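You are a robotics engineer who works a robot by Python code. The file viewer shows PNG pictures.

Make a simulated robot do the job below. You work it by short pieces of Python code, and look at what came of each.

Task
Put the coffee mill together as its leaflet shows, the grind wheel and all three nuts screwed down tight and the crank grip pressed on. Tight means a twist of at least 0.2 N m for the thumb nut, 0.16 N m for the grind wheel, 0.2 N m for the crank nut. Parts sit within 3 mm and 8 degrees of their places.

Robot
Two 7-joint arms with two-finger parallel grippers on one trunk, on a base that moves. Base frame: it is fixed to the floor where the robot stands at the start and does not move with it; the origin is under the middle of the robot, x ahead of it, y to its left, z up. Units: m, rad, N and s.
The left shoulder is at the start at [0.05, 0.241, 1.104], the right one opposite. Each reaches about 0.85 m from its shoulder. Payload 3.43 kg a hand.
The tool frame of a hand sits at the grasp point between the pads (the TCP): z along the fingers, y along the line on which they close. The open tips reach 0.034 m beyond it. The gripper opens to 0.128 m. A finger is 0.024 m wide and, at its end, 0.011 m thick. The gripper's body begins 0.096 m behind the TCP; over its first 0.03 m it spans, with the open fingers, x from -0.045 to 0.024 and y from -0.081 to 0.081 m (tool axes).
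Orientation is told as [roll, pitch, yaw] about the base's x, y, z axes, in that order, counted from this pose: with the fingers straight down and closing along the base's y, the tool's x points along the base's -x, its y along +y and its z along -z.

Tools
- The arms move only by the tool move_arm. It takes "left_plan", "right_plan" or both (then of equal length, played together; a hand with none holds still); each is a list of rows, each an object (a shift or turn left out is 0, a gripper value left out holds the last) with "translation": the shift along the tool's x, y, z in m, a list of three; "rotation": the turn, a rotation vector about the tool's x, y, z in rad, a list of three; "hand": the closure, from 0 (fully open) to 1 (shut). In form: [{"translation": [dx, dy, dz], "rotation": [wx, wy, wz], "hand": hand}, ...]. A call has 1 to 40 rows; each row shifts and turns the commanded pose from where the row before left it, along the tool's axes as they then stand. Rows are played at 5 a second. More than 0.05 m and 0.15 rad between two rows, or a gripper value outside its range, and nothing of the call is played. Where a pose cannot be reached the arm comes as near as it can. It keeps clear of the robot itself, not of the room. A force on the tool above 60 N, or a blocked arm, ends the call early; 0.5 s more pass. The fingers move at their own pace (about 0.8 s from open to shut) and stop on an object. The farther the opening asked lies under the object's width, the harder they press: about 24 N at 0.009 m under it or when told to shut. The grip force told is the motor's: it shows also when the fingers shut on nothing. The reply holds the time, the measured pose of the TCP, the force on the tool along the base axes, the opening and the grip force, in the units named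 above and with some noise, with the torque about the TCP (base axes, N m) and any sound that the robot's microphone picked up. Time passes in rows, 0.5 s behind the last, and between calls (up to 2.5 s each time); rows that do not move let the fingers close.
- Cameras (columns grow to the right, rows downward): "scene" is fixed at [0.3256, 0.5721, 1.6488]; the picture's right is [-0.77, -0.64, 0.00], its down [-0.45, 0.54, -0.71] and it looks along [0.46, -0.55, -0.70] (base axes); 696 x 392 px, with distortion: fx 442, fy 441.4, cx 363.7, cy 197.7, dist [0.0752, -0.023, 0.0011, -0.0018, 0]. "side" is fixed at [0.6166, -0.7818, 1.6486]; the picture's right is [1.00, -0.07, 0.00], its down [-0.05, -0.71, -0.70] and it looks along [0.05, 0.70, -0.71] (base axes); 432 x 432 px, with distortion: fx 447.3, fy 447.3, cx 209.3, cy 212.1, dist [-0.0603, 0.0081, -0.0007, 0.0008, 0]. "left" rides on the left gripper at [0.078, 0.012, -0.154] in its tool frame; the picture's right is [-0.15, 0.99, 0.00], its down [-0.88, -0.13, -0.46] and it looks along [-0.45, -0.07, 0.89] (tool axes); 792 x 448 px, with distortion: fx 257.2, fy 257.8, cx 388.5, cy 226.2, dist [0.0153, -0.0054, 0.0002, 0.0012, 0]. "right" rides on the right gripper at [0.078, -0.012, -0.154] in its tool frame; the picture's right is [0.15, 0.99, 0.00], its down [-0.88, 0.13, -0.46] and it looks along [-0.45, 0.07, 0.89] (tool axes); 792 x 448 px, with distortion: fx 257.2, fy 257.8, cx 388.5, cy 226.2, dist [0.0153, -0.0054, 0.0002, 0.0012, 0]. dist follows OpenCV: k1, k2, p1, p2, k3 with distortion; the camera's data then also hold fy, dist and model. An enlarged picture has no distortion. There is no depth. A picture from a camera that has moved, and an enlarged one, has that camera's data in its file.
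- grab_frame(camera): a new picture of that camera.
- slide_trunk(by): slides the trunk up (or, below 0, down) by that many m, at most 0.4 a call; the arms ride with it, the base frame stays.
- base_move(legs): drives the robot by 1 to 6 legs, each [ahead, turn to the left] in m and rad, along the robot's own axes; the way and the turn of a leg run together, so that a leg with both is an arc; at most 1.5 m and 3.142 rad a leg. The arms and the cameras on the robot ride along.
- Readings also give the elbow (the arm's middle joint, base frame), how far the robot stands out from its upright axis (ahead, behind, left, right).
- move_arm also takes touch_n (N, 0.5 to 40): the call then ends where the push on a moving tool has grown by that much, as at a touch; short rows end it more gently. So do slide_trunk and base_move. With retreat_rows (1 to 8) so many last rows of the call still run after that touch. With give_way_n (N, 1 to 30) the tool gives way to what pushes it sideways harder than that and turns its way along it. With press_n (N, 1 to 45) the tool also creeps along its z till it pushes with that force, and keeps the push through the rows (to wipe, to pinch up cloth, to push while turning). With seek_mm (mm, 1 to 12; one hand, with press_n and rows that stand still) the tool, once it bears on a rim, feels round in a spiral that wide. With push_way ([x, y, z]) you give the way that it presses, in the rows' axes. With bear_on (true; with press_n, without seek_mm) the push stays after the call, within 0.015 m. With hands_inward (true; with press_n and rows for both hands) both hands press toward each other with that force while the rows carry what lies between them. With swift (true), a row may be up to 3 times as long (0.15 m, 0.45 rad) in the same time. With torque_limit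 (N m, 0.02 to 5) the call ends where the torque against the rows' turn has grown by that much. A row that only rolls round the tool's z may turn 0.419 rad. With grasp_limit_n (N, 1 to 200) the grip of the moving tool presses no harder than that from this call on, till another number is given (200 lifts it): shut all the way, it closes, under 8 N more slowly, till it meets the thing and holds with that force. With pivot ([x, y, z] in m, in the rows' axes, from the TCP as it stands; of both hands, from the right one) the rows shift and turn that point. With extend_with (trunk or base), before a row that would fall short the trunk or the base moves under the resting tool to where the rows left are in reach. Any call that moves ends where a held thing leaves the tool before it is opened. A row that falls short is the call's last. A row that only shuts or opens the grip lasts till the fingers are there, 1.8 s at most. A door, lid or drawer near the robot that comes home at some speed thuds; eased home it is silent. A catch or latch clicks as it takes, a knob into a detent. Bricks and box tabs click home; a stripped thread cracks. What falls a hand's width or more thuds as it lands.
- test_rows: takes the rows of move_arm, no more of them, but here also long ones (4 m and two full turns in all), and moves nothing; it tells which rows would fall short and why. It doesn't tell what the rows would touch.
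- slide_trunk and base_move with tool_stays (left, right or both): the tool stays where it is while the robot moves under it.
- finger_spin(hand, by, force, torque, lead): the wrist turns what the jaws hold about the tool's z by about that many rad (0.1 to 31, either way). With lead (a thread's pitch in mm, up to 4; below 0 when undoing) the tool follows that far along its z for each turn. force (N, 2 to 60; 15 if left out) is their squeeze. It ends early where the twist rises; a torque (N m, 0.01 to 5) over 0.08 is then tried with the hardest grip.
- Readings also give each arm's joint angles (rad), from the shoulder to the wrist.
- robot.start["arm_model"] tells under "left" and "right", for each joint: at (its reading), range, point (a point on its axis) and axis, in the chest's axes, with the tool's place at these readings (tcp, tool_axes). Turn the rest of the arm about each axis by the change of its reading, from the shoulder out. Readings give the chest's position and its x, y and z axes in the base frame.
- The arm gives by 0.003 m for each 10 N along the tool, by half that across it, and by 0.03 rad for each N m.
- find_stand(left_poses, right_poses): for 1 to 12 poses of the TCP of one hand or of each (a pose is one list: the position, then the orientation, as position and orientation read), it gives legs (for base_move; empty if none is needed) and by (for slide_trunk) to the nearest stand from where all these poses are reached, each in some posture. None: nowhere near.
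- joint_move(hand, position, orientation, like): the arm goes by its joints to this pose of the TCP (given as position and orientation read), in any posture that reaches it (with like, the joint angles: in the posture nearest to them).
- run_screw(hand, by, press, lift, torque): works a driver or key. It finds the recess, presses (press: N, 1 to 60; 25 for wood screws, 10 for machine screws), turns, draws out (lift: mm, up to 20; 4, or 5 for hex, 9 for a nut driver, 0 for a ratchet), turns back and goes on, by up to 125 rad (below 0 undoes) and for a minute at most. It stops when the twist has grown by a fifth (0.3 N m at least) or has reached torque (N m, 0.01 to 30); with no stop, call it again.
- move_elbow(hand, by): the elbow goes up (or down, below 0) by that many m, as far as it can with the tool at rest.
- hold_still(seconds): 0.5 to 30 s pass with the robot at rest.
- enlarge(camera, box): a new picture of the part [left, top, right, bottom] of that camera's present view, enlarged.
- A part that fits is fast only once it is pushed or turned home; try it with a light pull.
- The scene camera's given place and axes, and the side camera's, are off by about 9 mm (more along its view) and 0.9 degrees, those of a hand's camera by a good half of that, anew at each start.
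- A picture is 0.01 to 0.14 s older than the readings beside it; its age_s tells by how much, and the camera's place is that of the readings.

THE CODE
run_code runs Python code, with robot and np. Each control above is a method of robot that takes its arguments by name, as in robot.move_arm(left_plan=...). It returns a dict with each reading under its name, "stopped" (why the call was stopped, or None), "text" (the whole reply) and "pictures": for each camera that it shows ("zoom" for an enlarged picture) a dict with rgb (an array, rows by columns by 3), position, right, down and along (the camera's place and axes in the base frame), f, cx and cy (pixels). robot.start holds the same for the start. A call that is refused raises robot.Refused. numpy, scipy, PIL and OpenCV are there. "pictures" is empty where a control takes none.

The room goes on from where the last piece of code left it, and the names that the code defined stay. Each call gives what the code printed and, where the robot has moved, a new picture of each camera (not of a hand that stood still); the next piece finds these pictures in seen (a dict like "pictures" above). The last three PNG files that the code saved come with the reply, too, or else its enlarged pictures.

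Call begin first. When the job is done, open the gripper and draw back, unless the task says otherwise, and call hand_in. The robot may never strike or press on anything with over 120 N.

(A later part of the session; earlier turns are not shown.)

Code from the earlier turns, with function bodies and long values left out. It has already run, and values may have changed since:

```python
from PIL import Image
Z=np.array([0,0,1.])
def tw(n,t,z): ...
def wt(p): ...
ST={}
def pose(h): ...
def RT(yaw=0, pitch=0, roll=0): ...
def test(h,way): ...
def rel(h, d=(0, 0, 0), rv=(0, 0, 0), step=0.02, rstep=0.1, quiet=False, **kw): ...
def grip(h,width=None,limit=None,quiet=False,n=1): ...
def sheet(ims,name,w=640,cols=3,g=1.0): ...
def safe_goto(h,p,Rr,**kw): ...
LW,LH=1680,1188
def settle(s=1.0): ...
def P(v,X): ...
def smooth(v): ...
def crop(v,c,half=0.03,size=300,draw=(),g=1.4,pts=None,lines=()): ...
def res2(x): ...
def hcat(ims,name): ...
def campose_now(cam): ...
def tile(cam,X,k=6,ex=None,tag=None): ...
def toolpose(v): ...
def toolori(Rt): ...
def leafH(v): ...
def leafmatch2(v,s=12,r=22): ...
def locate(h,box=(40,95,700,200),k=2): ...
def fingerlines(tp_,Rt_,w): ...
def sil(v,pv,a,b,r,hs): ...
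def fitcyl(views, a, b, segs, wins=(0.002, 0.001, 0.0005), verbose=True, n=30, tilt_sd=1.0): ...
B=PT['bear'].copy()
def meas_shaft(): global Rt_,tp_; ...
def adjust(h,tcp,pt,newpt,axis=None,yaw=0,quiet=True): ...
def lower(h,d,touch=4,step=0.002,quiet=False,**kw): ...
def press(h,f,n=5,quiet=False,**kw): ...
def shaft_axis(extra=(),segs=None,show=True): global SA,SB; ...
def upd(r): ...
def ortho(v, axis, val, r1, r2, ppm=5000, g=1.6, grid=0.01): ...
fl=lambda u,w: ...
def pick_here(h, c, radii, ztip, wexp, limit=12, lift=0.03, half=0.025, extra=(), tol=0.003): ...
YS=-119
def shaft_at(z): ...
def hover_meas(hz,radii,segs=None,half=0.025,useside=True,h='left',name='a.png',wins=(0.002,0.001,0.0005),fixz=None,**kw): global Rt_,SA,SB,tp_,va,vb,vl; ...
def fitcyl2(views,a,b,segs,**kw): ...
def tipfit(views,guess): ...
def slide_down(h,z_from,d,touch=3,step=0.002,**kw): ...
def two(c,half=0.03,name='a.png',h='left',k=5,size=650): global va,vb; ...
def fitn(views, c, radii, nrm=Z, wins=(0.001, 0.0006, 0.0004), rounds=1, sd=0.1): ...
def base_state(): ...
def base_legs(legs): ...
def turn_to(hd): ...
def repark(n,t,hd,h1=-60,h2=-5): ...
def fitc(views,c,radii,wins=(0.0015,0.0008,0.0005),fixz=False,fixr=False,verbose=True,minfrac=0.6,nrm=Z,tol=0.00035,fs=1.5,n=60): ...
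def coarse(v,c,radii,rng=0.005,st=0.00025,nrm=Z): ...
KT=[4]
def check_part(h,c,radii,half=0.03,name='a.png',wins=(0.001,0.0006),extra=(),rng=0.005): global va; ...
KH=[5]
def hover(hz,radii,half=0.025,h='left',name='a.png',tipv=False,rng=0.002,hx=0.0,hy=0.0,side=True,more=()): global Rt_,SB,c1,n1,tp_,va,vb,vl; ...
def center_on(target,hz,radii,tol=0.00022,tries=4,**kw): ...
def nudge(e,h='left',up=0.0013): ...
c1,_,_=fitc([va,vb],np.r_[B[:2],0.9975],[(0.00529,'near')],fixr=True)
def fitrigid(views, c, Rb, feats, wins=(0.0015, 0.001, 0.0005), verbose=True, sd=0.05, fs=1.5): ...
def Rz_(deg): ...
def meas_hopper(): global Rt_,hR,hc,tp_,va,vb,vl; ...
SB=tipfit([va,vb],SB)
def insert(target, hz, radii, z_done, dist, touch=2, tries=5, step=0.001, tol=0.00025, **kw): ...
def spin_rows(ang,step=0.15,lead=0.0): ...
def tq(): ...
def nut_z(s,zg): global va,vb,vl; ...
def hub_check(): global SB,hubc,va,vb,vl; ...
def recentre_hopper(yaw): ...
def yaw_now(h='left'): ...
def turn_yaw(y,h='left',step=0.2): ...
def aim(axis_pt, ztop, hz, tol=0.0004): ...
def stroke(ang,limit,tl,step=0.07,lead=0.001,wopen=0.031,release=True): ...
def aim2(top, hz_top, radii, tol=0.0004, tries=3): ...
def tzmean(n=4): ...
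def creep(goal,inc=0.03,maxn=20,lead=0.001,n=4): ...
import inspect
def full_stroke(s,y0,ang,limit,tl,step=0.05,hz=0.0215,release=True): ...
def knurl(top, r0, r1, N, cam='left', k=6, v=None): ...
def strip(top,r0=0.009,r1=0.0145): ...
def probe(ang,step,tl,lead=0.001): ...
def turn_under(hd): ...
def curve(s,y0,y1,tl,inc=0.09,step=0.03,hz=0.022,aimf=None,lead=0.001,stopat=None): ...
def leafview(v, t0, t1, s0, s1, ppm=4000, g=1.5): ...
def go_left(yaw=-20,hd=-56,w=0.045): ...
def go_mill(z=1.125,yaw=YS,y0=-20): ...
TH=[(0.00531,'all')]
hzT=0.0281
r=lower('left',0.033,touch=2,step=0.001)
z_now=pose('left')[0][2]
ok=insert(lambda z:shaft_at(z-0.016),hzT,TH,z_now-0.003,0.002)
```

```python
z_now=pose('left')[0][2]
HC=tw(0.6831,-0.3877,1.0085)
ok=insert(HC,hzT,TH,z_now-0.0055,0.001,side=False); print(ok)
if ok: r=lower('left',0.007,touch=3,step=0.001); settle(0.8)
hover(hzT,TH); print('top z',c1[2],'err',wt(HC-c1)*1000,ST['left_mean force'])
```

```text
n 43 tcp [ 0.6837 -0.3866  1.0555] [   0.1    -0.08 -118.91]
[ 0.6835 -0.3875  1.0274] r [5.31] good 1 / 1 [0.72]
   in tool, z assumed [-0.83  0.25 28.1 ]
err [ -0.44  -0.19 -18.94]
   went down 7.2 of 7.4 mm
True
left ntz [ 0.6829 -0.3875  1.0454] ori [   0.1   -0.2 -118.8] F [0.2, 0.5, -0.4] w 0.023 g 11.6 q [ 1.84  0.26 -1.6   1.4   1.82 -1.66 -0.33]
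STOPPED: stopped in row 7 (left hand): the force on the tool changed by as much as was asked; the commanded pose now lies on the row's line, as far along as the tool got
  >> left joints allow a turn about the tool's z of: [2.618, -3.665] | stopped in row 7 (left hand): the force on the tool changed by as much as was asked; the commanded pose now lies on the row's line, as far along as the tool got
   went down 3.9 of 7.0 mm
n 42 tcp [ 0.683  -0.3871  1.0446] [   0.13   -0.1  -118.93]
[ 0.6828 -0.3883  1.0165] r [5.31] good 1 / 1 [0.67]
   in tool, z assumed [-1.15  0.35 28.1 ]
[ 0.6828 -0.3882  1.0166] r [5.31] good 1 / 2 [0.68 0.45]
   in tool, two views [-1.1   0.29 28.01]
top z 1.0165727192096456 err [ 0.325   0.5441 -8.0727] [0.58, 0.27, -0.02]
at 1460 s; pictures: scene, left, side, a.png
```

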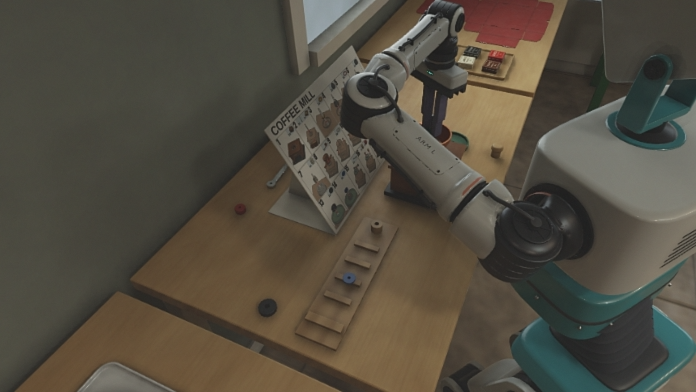

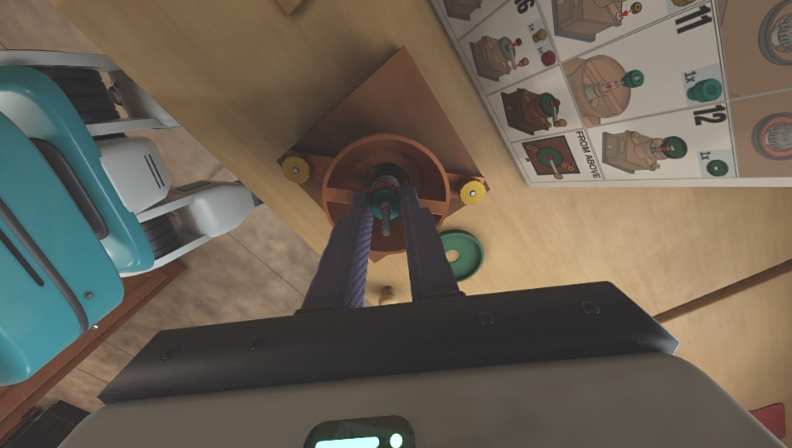

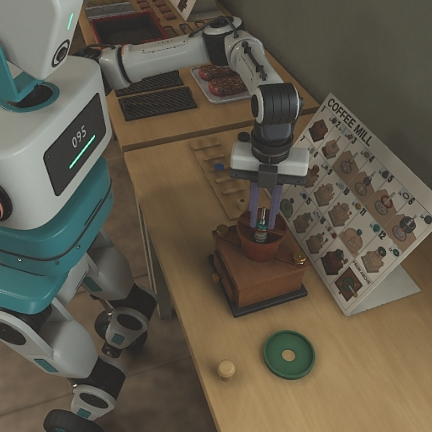

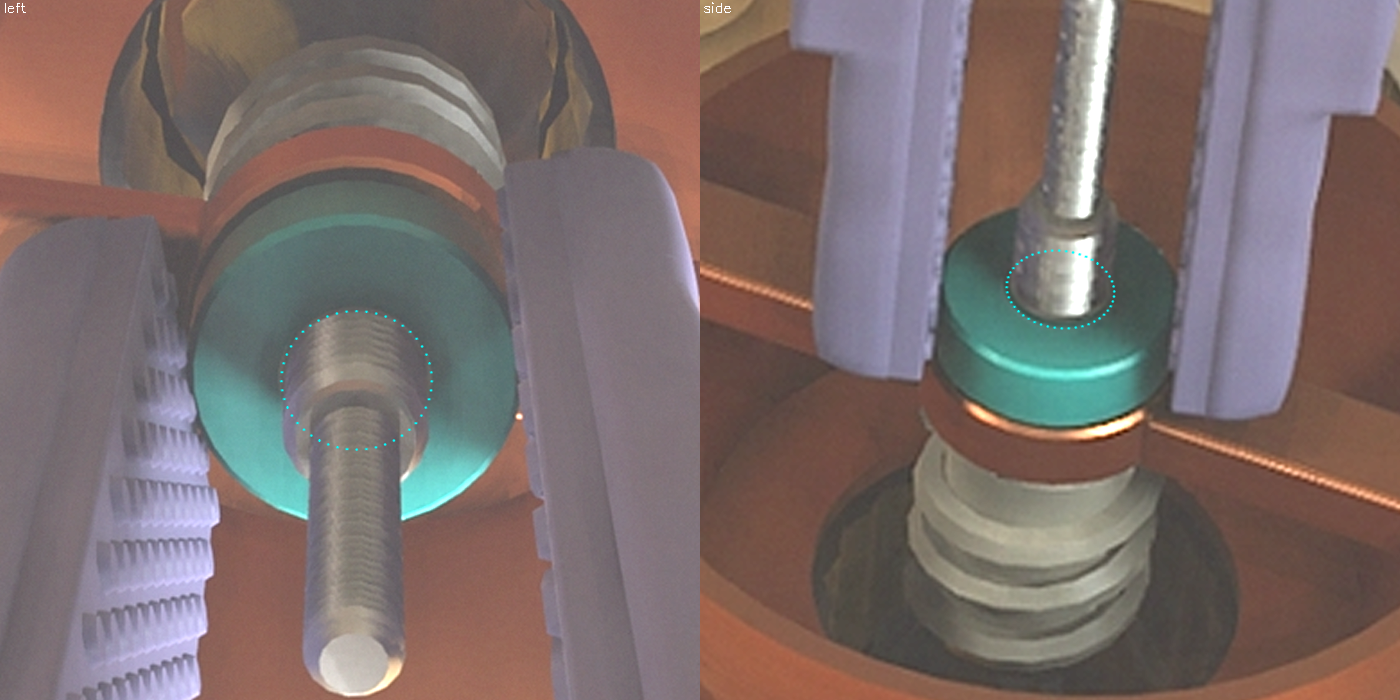

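```python
press('left',5,n=4)
grip('left',0.045,n=1,quiet=True)
rel('left',(0,0,0.075),step=0.012,quiet=True); settle(0.8)
vl=locate('left'); va=tile('left',np.r_[B[:2],1.02],6,vl['ex']); vb=tile('side',np.r_[B[:2],1.02],6)
cb,rr,_=fitc([va,vb],np.r_[B[:2],1.0166],[(0.0118,'near')],wins=(0.001,0.0006),fixr=True)
sheet([crop(u,cb,0.03,600,g=1.8,draw=[(cb,0.0118)]) for u in (va,vb)],'a.png',w=600)
LD=tw(0.668,-0.5841,0.8436)
vb=tile('side',LD,5)
Image.fromarray(np.hstack([crop(vb,LD,0.065,800,g=1.9)])).save('b.png')
for y in (-119,-90,-60,0):
    print(y,test('left',[(LD+Z*0.26,RT(y)),(LD+Z*0.1,RT(y)),(LD+Z*0.033,RT(y))])['text'][:250])
```

```text
left ntz [ 0.6828 -0.3875  1.0454] ori [   0.2   -0.2 -118.9] F [0.28, 0.26, 4.5] w 0.023 g 11.4 q [ 1.84  0.26 -1.6   1.4   1.82 -1.66 -0.33]
  >> left joints allow a turn about the tool's z of: [2.618, -3.665]
   dz 0.0 mm
[ 0.6829 -0.3878  1.0156] r [11.8] good 2 / 2 [0.82 0.88]
-119 left hand would fall short: row 2, 3, 4, 5, 6, 7 (row 2: the arm would meet the robot's body; short by 0.021 m and 0.0 rad; no clear posture reaches the last pose from here; it does with the base 0.2 m ahead and 0.0 to the left; it does with the tool
-90 left hand would fall short: row 2, 3, 4, 5, 6, 7 (row 2: the arm would meet the robot's body; short by 0.021 m and 0.052 rad; no clear posture reaches the last pose from here; it does with the base 0.2 m ahead and 0.0 to the left; it does with the to
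-60 left hand would fall short: row 3, 4, 5, 6, 7, 8 (row 3: the arm would meet the robot's body; short by 0.039 m and 0.192 rad; no clear posture reaches the last pose from here; it does with the base 0.2 m ahead and 0.0 to the left; it does with the to
0 left hand would fall short: row 5, 6, 7, 8, 9, 10, 11 (row 5: the arm would meet the robot's body; short by 0.03 m and 0.314 rad; no clear posture reaches the last pose from here; it does with the base 0.2 m ahead and 0.0 to the left; it does with th
at 1466 s; pictures: scene, left, side, a.png, b.png
```

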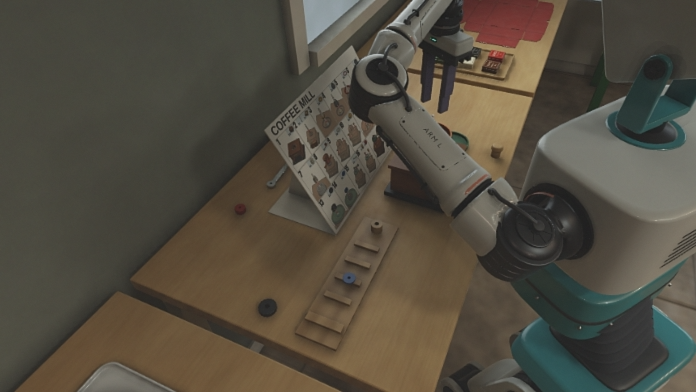

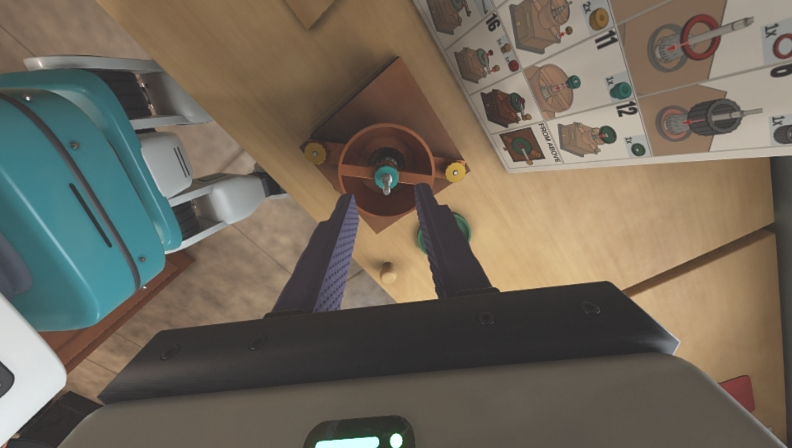

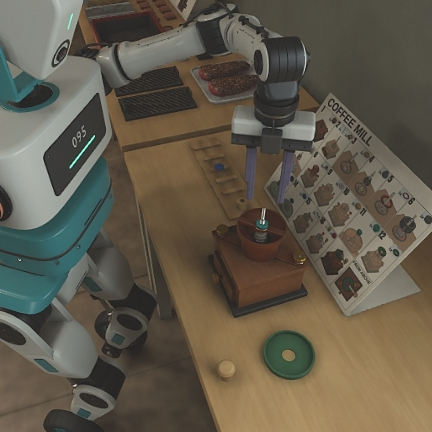

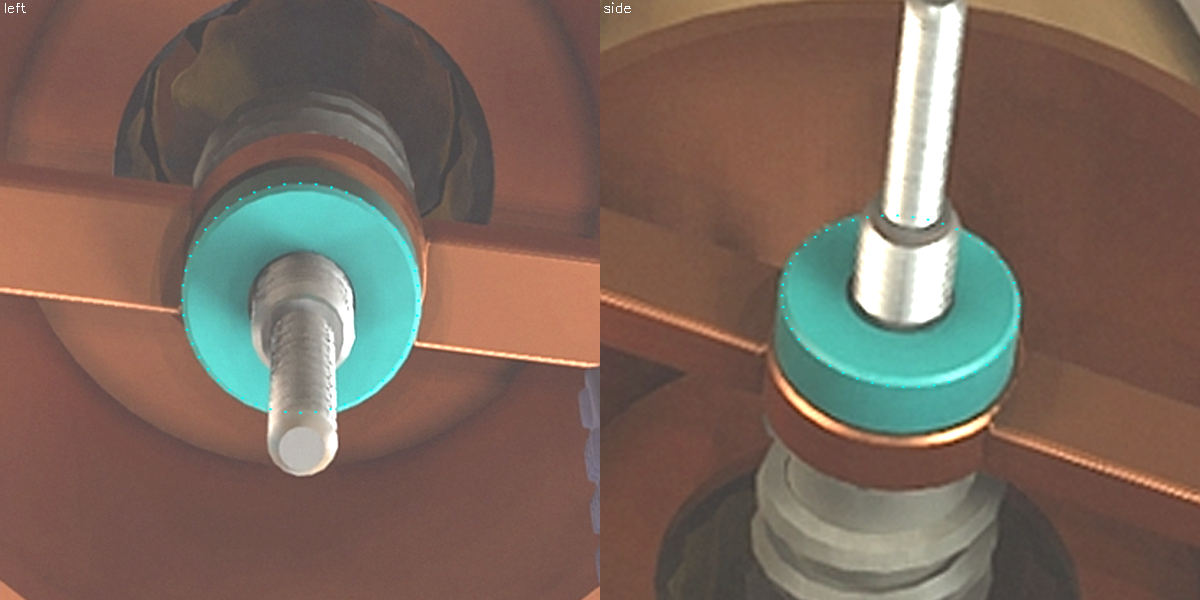

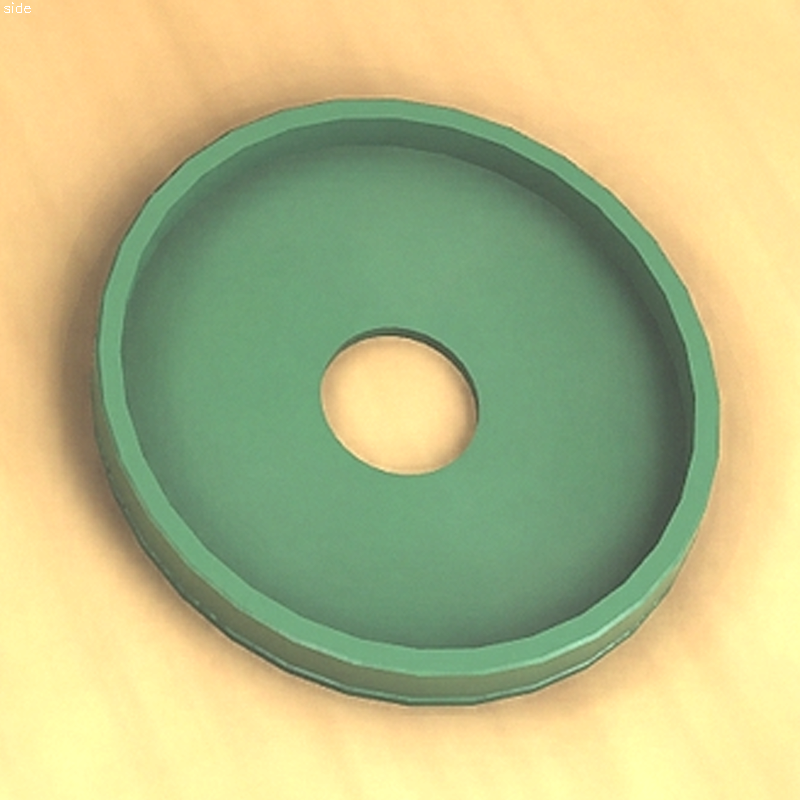

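```python
rel('left',(0,0,0.012),quiet=True)
turn_under(-65)
safe_goto('left',LD+Z*0.11,RT(-100),via=[(LD+Z*0.28,RT(-100))],hand=0.0); settle(0.9)
vl=locate('left'); va=tile('left',LD,3,vl['ex']); vb=tile('side',LD,5)
LH=[(0.01275,'all')]
c_,rr,_=fitc([va,vb],LD,LH,wins=(0.002,0.001,0.0006)); LD=c_
c2,r2,_=fitc([va,vb],LD+Z*0.011,[(0.046,'all')],wins=(0.002,0.001,0.0006))
c3,r3,_=fitc([va,vb],c2,[(0.05,'all')],wins=(0.001,0.0006))
sheet([crop(u,LD,0.065,700,g=1.8,draw=[(LD,rr[0]),(c2,r2[0]),(c3,r3[0])]) for u in (va,vb)],'a.png',w=700)
print(wt(toolpose(vl)[0]),wt(pose('left')[0]))
```

```text
base [  0.261  -0.142 -65.14 ] None [0.467, 0.28, 0.552, 0.677]
left ntz [ 0.6828 -0.3864  1.1297] ori [   0.    -0.1 -119. ] F [0.4, -0.7, -0.2] w 0.0449 g 0.0 q [ 2.07  0.99 -1.54  1.83  1.96 -1.92 -0.03]
left ntz [ 0.6693 -0.5848  0.9521] ori [  0.1   0.  -99.8] F [0.2, 0.8, -0.5] w 0.1276 g 0.2 q [ 1.72  0.46 -1.77  1.19  1.74 -1.5   0.1 ]
  >> left joints allow a turn about the tool's z of: [2.967, -2.967]
leaflet not seen 0
[ 0.668  -0.5841  0.8436] r [12.7546] good 2 / 2 [0.87 0.85]
[ 0.668  -0.5841  0.8526] r [45.8828] good 2 / 2 [1. 1.]
[ 0.6681 -0.5844  0.8522] r [49.613] good 2 / 2 [0.9 0.7]
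[ 0.6688 -0.5852  0.9525] [ 0.6691 -0.5849  0.9524]
at 1476 s; pictures: scene, right, left, side, a.png
```

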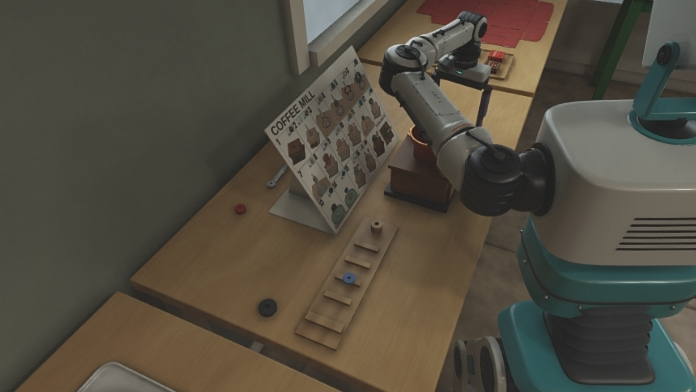

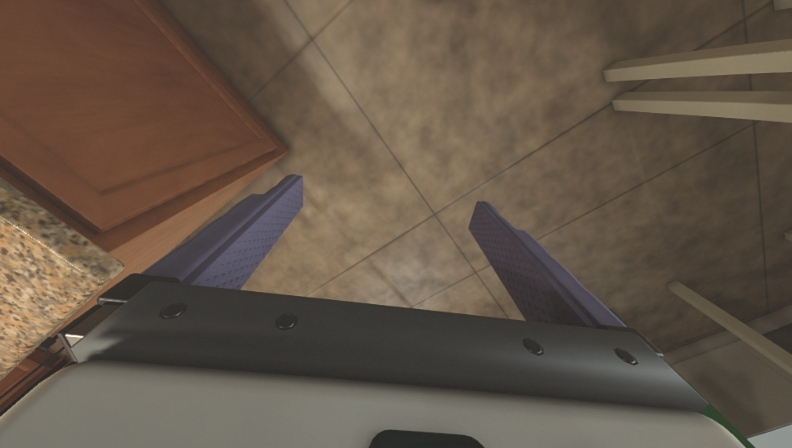

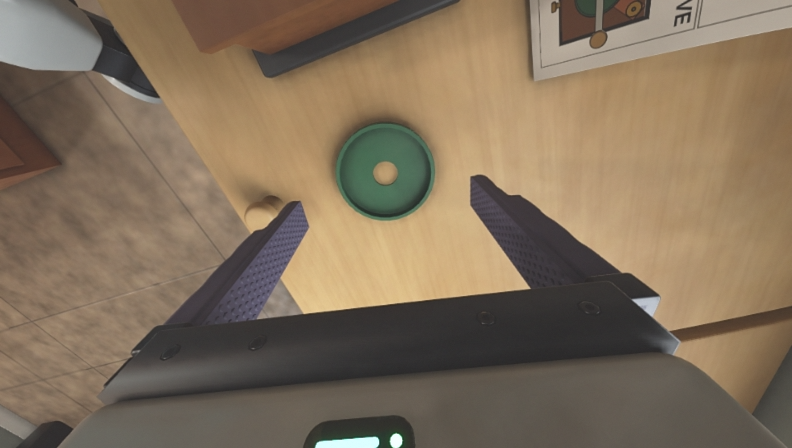

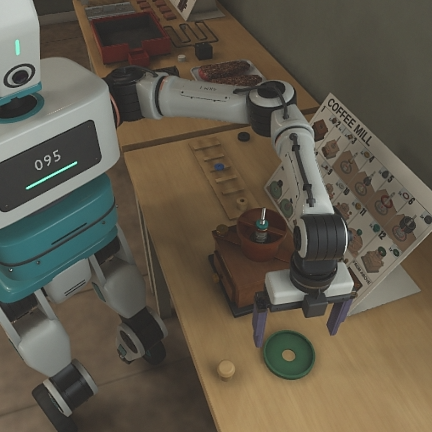

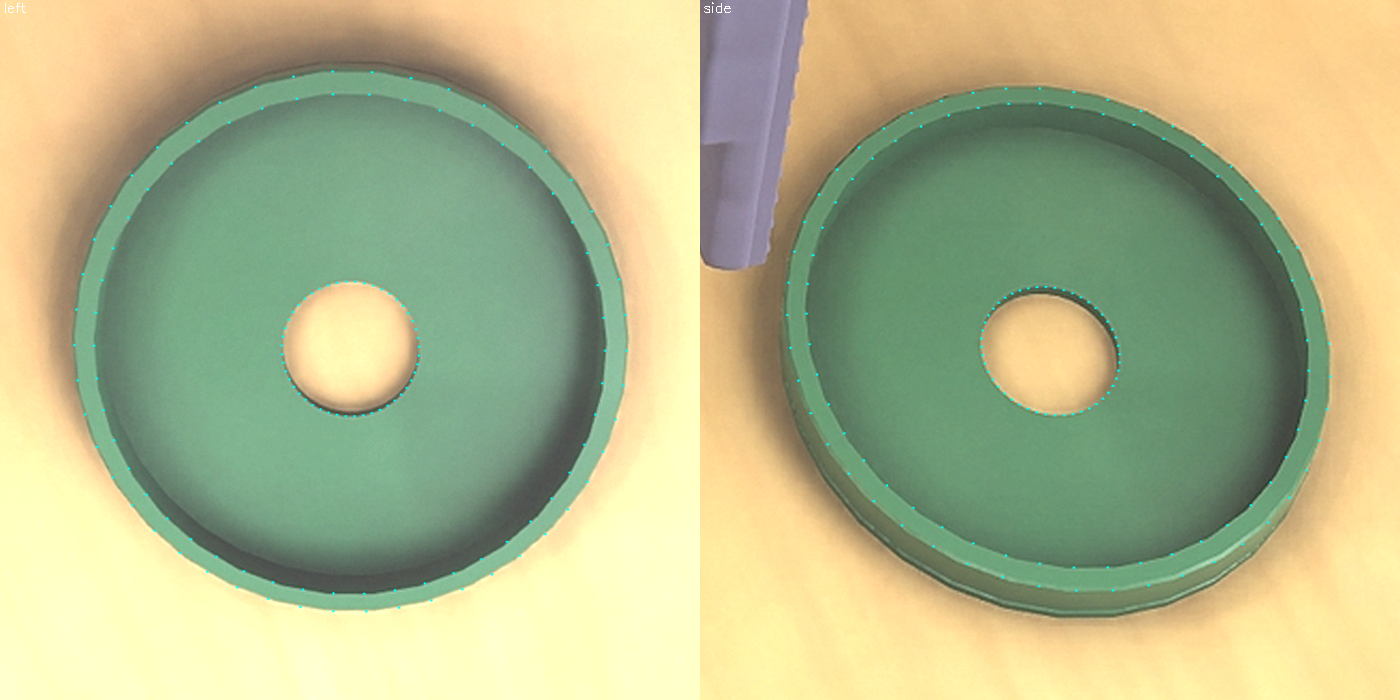

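```python
rel('left',(0,0,-0.035),quiet=True); settle(0.8)
KT[0]=3
hzL=pick_here('left',LD,LH,0.8437,0.099,limit=14,lift=0.04,half=0.065,extra=('side',)); print(hzL)
KT[0]=5
```

```text
[ 0.6687 -0.5841  0.8436] r [12.75] good 1 / 1 [0.9]
   part in tool (mm) [-0.35 -0.99 75.34]
[ 0.6687 -0.584   0.8436] r [12.75] good 1 / 1 [0.92]
   part in tool (mm) [ 0.12  0.7  31.59]
left ntz [ 0.668  -0.5846  0.8751] ori [  0.1  -0.1 -99.8] F [-0.02, 0.01, 0.0] w 0.0993 g 14.3 q [ 1.58  0.46 -1.78  1.18  1.66 -1.38  0.11]
  >> left joints allow a turn about the tool's z of: [2.967, -2.967]
left ntz [ 0.6675 -0.5836  0.9152] ori [  0.   -0.1 -99.8] F [-0.18, 0.34, -1.1] w 0.0993 g 13.9 q [ 1.67  0.46 -1.79  1.2   1.72 -1.44  0.11]
[ 0.6675 -0.5839  0.8836] r [12.75] good 1 / 1 [0.8]
   part in tool (mm) [-0.54  0.03 31.94]
0.031588271691682386
at 1488 s; pictures: scene, left, side, a.png
```

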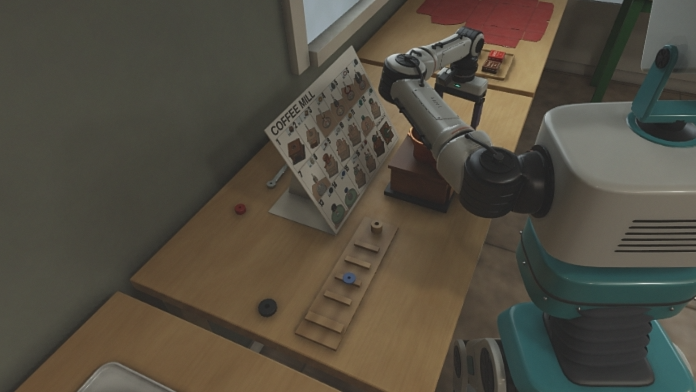

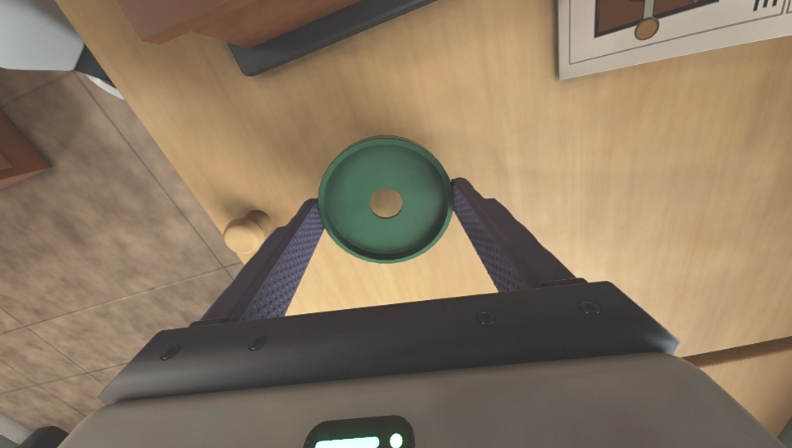

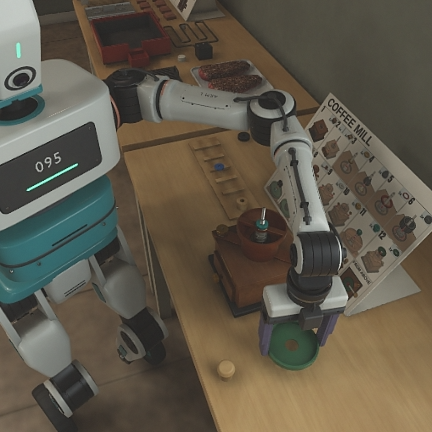

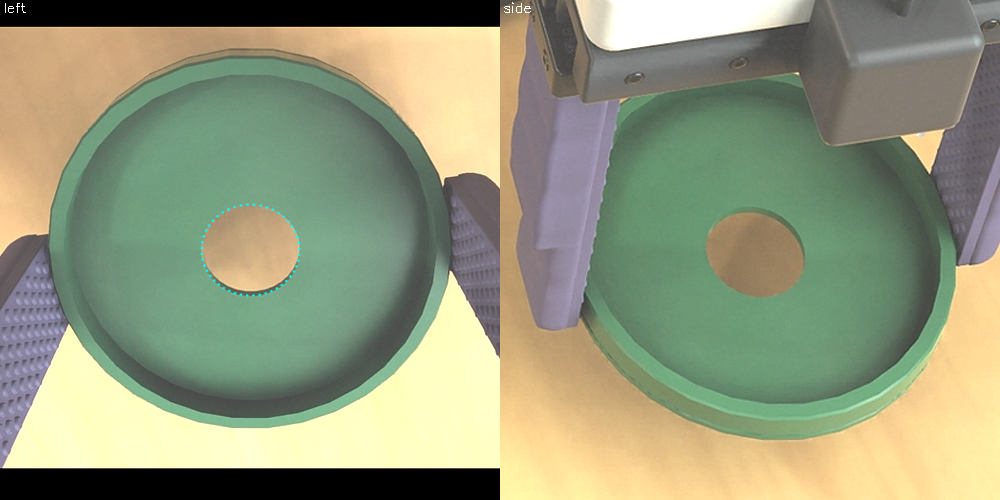

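```python
safe_goto('left',np.r_[B[:2],1.125],RT(YS),via=[(np.r_[LD[:2],1.125],RT(-105))],step=0.025)
turn_under(-35); settle(0.8)
KH[0]=3.5
hover(hzL,LH+[(0.04588,'all',0.009)],half=0.065)
```

```text
left ntz [ 0.6845 -0.388   1.1256] ori [   0.2    0.  -118.9] F [0.1, -0.3, -0.7] w 0.0993 g 14.0 q [ 2.06  0.99 -1.56  1.83  1.96 -1.9  -0.04]
  >> left joints allow a turn about the tool's z of: [2.967, -3.142]
base [  0.259  -0.141 -34.258] None [0.556, 0.28, 0.349, 0.676]
left ntz [ 0.6851 -0.3853  1.126 ] ori [   0.2    0.  -118.8] F [0.0, 0.0, -0.2] w 0.0993 g 14.1 q [ 1.97  0.21 -1.54  1.24  1.91 -1.8  -0.4 ]
Traceback (most recent call last):
  File "code64", line 7, in hover
    vl=locate(h); tp_,Rt_=toolpose(vl); c=tp_+Rt_@[hx,hy,hz]
  File "code28", line 24, in locate
    ob=leafmatch2(v,s_); js=list(ob)
  File "code28", line 7, in leafmatch2
    Hh=leafH(v); g=gray(v['rgb'])
  File "code28", line 5, in leafH
    M=LM.T-np.outer(p,[Lw[0],Lw[1],1]); return K@Rn.T@M@np.diag([1/LW,1/LH,1])
                                                                      ~^~~
TypeError: unsupported operand type(s) for /: 'int' and 'list'
at 1499 s; pictures: scene, right, left, side, 2368_zoom.png, 2369_zoom.png
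```

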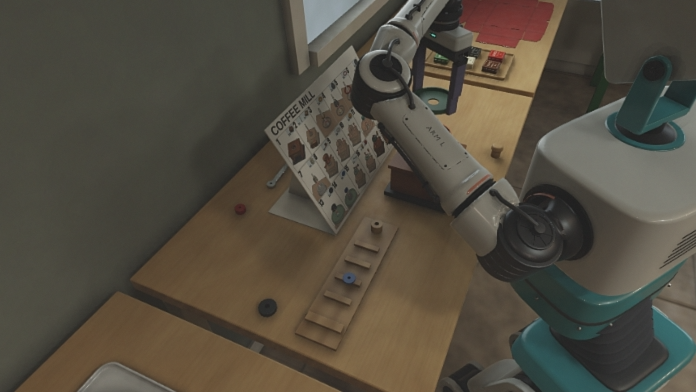

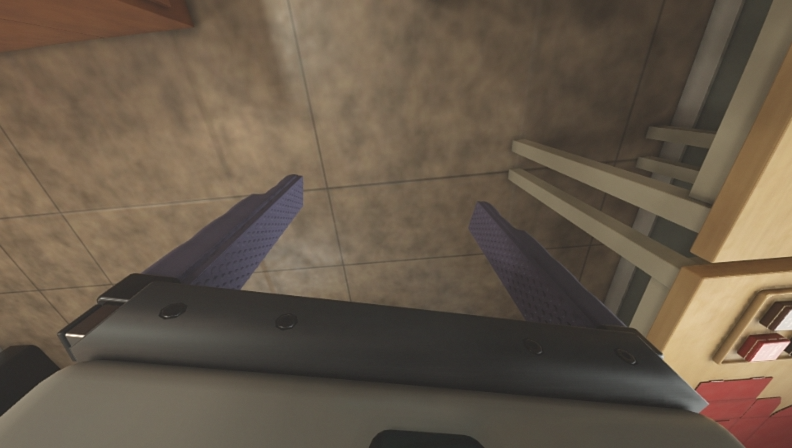

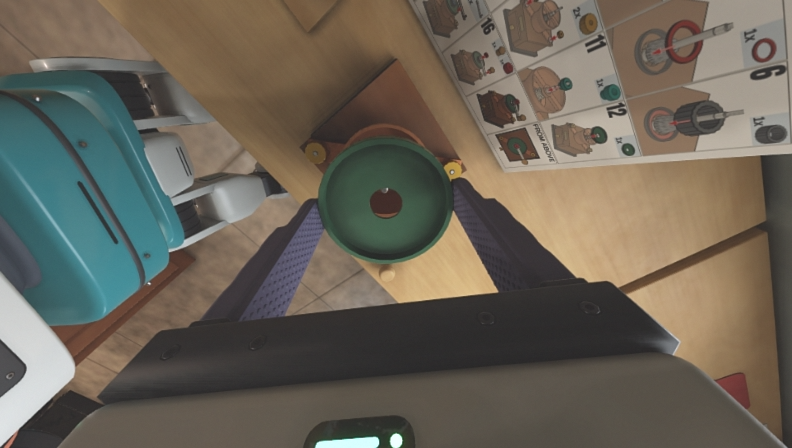

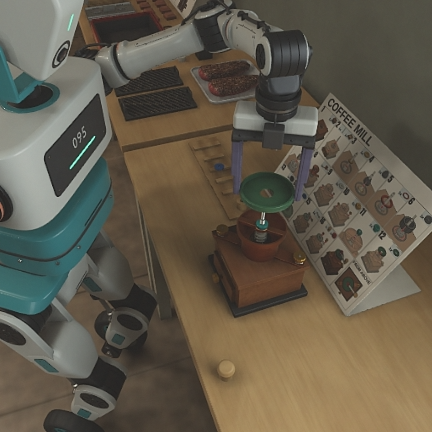

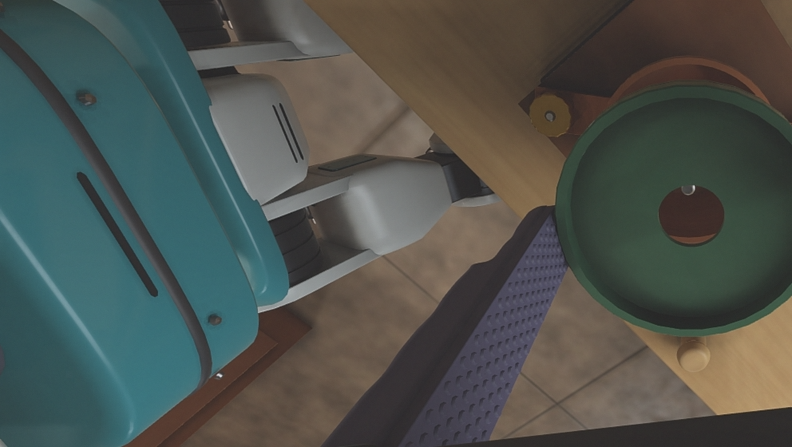

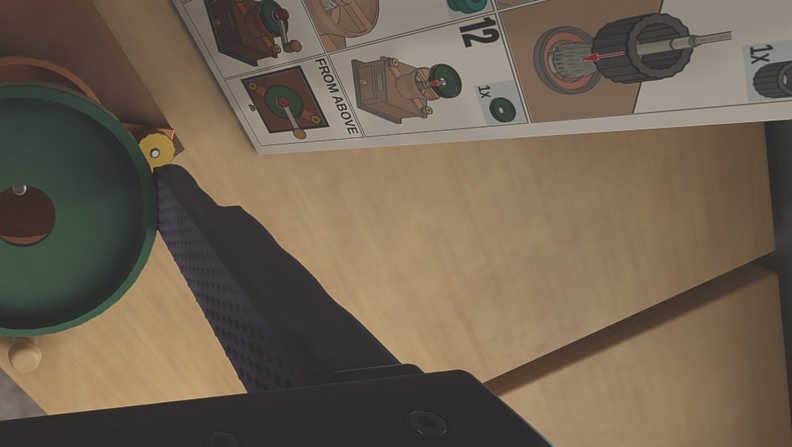

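```python
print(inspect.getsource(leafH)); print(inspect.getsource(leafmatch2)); print(LW)
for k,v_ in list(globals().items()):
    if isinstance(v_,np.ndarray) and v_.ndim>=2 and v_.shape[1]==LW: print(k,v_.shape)
import types
def names(co):
    s=set(co.co_names)
    for c in co.co_consts:
        if isinstance(c,types.CodeType): s|=names(c)
    return s
used={}
for k,f_ in list(globals().items()):
    if isinstance(f_,types.FunctionType) and f_.__globals__ is globals():
        for n_ in names(f_.__code__):
            if n_ in globals() and not isinstance(globals()[n_],(types.FunctionType,types.ModuleType,type)): used.setdefault(n_,[]).append(k)
print({k:v[:2] for k,v in used.items()})
```

```text
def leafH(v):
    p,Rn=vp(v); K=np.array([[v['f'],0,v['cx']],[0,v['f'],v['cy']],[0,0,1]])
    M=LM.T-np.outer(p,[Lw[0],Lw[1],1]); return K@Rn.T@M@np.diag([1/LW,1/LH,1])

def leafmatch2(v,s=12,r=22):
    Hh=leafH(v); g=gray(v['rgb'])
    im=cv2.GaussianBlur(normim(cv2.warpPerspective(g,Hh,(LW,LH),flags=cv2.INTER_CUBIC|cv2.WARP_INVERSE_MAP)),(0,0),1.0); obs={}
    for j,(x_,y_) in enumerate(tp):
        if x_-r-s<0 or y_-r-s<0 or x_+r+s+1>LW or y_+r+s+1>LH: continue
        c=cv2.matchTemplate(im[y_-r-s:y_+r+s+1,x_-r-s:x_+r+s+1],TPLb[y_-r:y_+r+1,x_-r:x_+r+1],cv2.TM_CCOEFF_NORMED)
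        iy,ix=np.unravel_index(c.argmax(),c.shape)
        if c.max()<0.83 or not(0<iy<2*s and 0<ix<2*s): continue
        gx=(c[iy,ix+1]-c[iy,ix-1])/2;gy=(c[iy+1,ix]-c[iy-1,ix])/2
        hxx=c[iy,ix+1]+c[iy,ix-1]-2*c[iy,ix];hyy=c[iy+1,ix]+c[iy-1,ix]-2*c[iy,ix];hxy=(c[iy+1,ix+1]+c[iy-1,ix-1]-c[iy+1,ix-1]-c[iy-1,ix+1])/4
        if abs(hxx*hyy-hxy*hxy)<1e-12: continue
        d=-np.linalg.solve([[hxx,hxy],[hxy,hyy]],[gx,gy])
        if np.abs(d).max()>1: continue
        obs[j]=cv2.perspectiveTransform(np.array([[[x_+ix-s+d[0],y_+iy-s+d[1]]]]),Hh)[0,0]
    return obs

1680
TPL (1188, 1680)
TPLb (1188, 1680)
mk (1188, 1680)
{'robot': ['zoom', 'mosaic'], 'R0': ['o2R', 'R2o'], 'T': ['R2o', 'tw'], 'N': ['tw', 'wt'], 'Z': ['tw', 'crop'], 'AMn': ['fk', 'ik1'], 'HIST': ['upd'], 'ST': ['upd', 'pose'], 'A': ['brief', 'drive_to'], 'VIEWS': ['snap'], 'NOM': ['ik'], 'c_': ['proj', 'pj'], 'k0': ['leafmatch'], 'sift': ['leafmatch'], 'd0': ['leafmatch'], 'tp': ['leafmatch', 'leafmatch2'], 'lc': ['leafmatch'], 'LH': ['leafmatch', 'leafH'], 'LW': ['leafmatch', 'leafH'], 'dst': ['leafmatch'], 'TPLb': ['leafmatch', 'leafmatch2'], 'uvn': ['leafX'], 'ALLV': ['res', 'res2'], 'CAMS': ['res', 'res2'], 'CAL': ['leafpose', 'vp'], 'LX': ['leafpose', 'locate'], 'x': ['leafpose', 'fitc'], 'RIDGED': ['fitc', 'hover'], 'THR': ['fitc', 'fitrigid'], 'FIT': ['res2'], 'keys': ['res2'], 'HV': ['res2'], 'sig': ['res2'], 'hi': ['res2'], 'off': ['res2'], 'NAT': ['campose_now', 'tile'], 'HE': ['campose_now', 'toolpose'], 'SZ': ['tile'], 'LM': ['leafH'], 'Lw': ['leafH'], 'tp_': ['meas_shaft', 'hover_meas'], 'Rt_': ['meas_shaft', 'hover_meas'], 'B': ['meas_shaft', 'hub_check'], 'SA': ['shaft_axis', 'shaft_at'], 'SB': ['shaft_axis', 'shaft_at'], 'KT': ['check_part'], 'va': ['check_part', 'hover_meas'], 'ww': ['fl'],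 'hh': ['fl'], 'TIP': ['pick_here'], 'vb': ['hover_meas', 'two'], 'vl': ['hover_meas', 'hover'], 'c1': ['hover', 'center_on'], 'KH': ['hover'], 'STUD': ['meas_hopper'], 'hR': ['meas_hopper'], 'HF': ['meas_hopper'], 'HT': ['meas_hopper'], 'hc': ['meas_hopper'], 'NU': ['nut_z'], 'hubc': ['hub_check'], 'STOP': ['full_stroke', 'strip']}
at 1499 s; pictures: none, as the robot has not moved
```

```python
LH=1188
LIDR=[(0.01275,'all'),(0.04588,'all',0.009)]
hover(hzL,LIDR,half=0.065)
print(wt(cb-c1)*1000)
```

```text
n 45 tcp [ 0.6855 -0.3868  1.1259] [   0.19   -0.05 -118.87]
[ 0.6854 -0.3874  1.0943] r [12.75 45.88] good 2 / 2 [0.93 0.72]
   in tool, z assumed [-0.48  0.14 31.59]
[ 0.6856 -0.387   1.0954] r [12.75 45.88] good 4 / 4 [0.92 0.87 0.93 0.83]
   in tool, two views [-0.02  0.1  30.44]
[ -2.7829  -0.8074 -79.815 ]
at 1499 s; pictures: a.png
```

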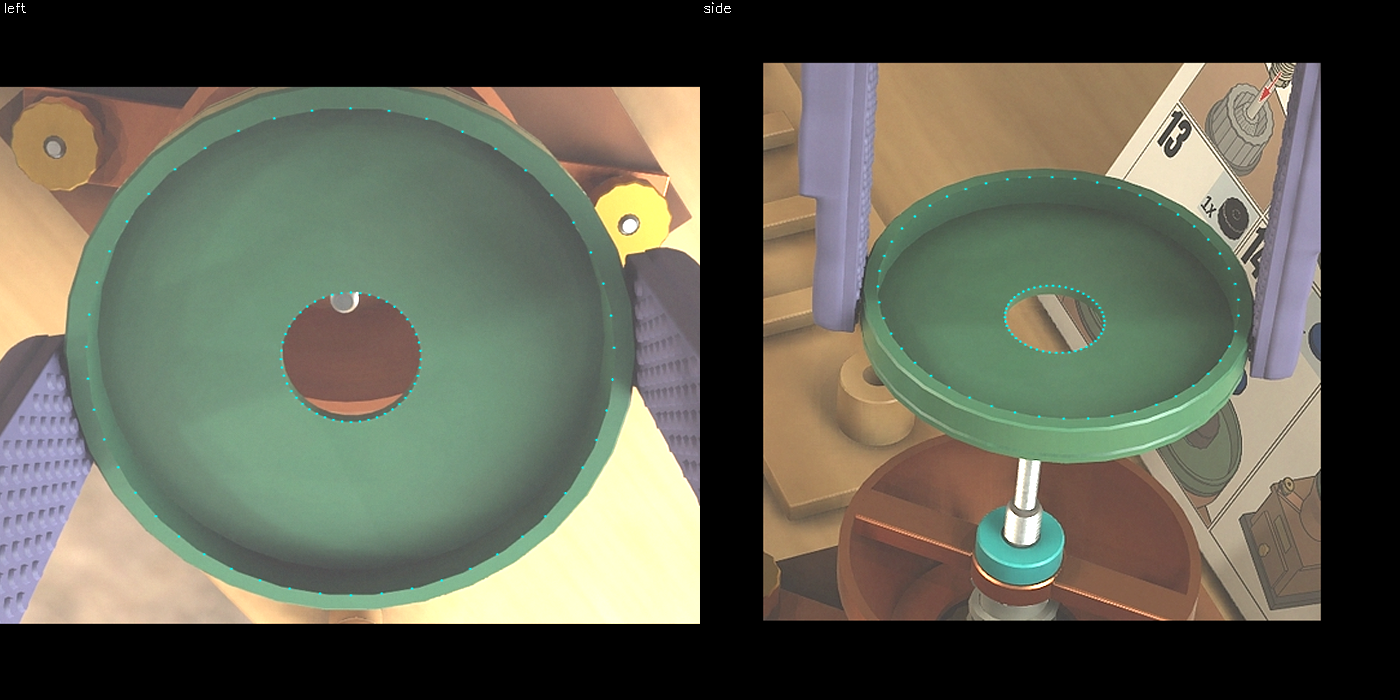

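```python
hzL=0.0305; CB=tw(0.6830,-0.3877,1.0166)
e=wt(CB-c1); rel('left',(e[0],e[1],-0.02),quiet=True); settle(0.5)
r=lower('left',c1[2]-0.02-0.003-1.0205,touch=2,step=0.004,quiet=True); settle(0.8); print(r['stopped'])
ok=center_on(CB,hzL,LIDR,half=0.065,tol=0.0003)
cc,nn_=fitn([va,vb],c1,LIDR)
```

```text
went down 52.3 of 51.9 mm
None
n 42 tcp [ 0.6829 -0.3875  1.0534] [   0.13   -0.05 -118.9 ]
[ 0.6831 -0.3877  1.0229] r [12.75 45.88] good 2 / 2 [0.9  0.88]
   in tool, z assumed [-0.05  0.17 30.5 ]
[ 0.683  -0.3877  1.0228] r [12.75 45.88] good 4 / 4 [0.88 0.87 0.95 0.88]
   in tool, two views [-0.07  0.05 30.56]
err [ 0.02 -0.01 -6.19]
   centre [ 0.683  -0.3877  1.0228] tilt deg (n,t) [-0.24  0.18] inl 0.92
at 1505 s; pictures: scene, left, side, a.png
```

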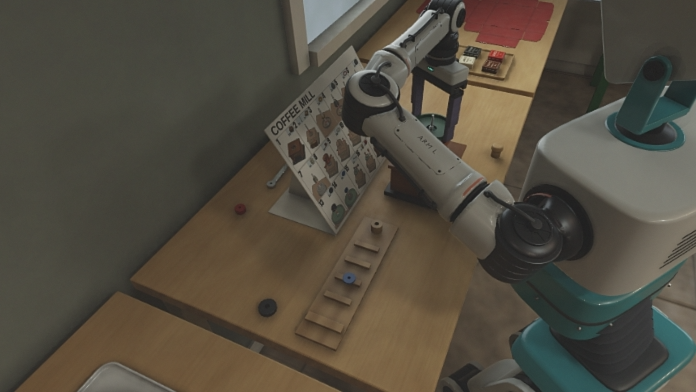

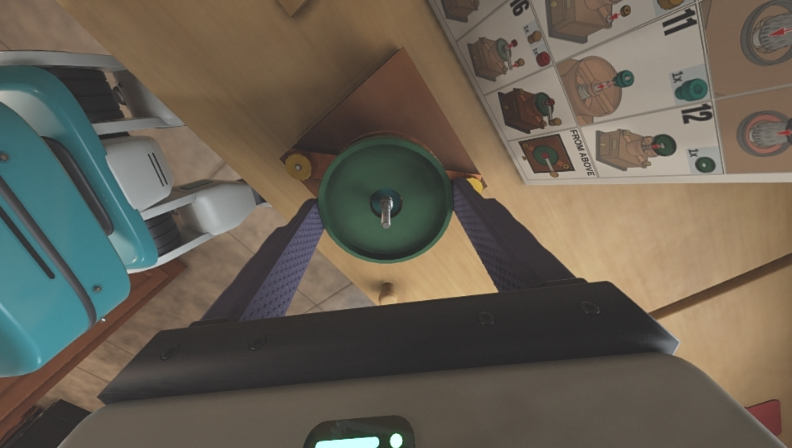

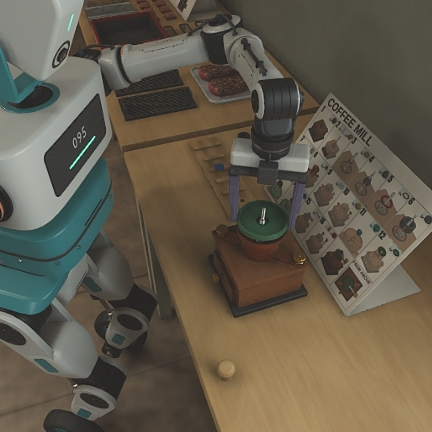

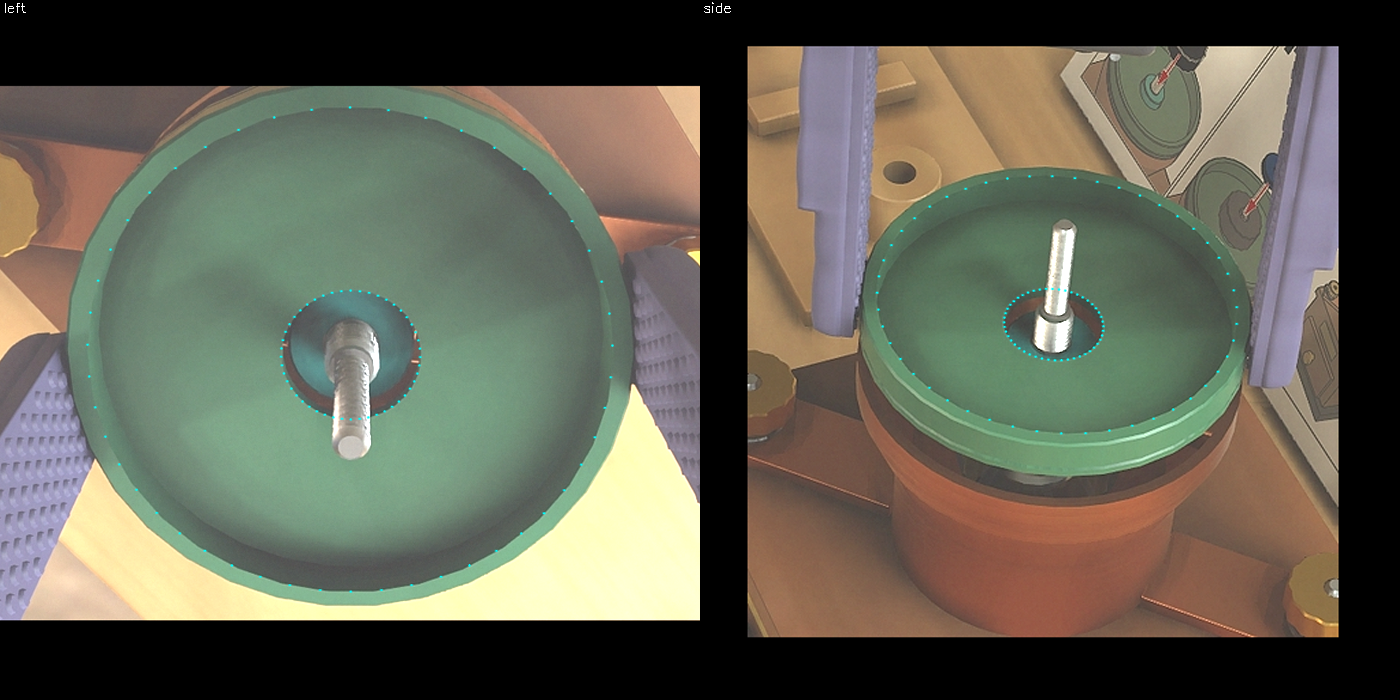

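```python
r=lower('left',0.0135,touch=3,step=0.001); settle(0.8)
hover(hzL,LIDR,half=0.065); cc,nn_=fitn([va,vb],c1,LIDR)
```

```text
left ntz [ 0.6825 -0.3877  1.0425] ori [   0.2    0.  -118.8] F [0.3, -0.6, 0.3] w 0.0993 g 14.0 q [ 1.84  0.26 -1.6   1.39  1.82 -1.66 -0.33]
STOPPED: stopped in row 14 (left hand): the force on the tool changed by as much as was asked; the commanded pose now lies on the row's line, as far along as the tool got
  >> left joints allow a turn about the tool's z of: [2.618, -3.665] | stopped in row 14 (left hand): the force on the tool changed by as much as was asked; the commanded pose now lies on the row's line, as far along as the tool got
   went down 10.7 of 13.5 mm
n 42 tcp [ 0.6829 -0.3875  1.0422] [   0.07   -0.05 -118.88]
[ 0.6831 -0.3877  1.0117] r [12.75 45.88] good 2 / 2 [0.63 0.82]
   in tool, z assumed [-0.04  0.18 30.5 ]
[ 0.683  -0.3877  1.0117] r [12.75 45.88] good 3 / 4 [0.63 0.8  0.43 0.9 ]
   in tool, two views [-0.05  0.1  30.53]
   centre [ 0.683  -0.3877  1.0117] tilt deg (n,t) [-0.19  0.07] inl 0.86
at 1509 s; pictures: scene, left, side, a.png
```

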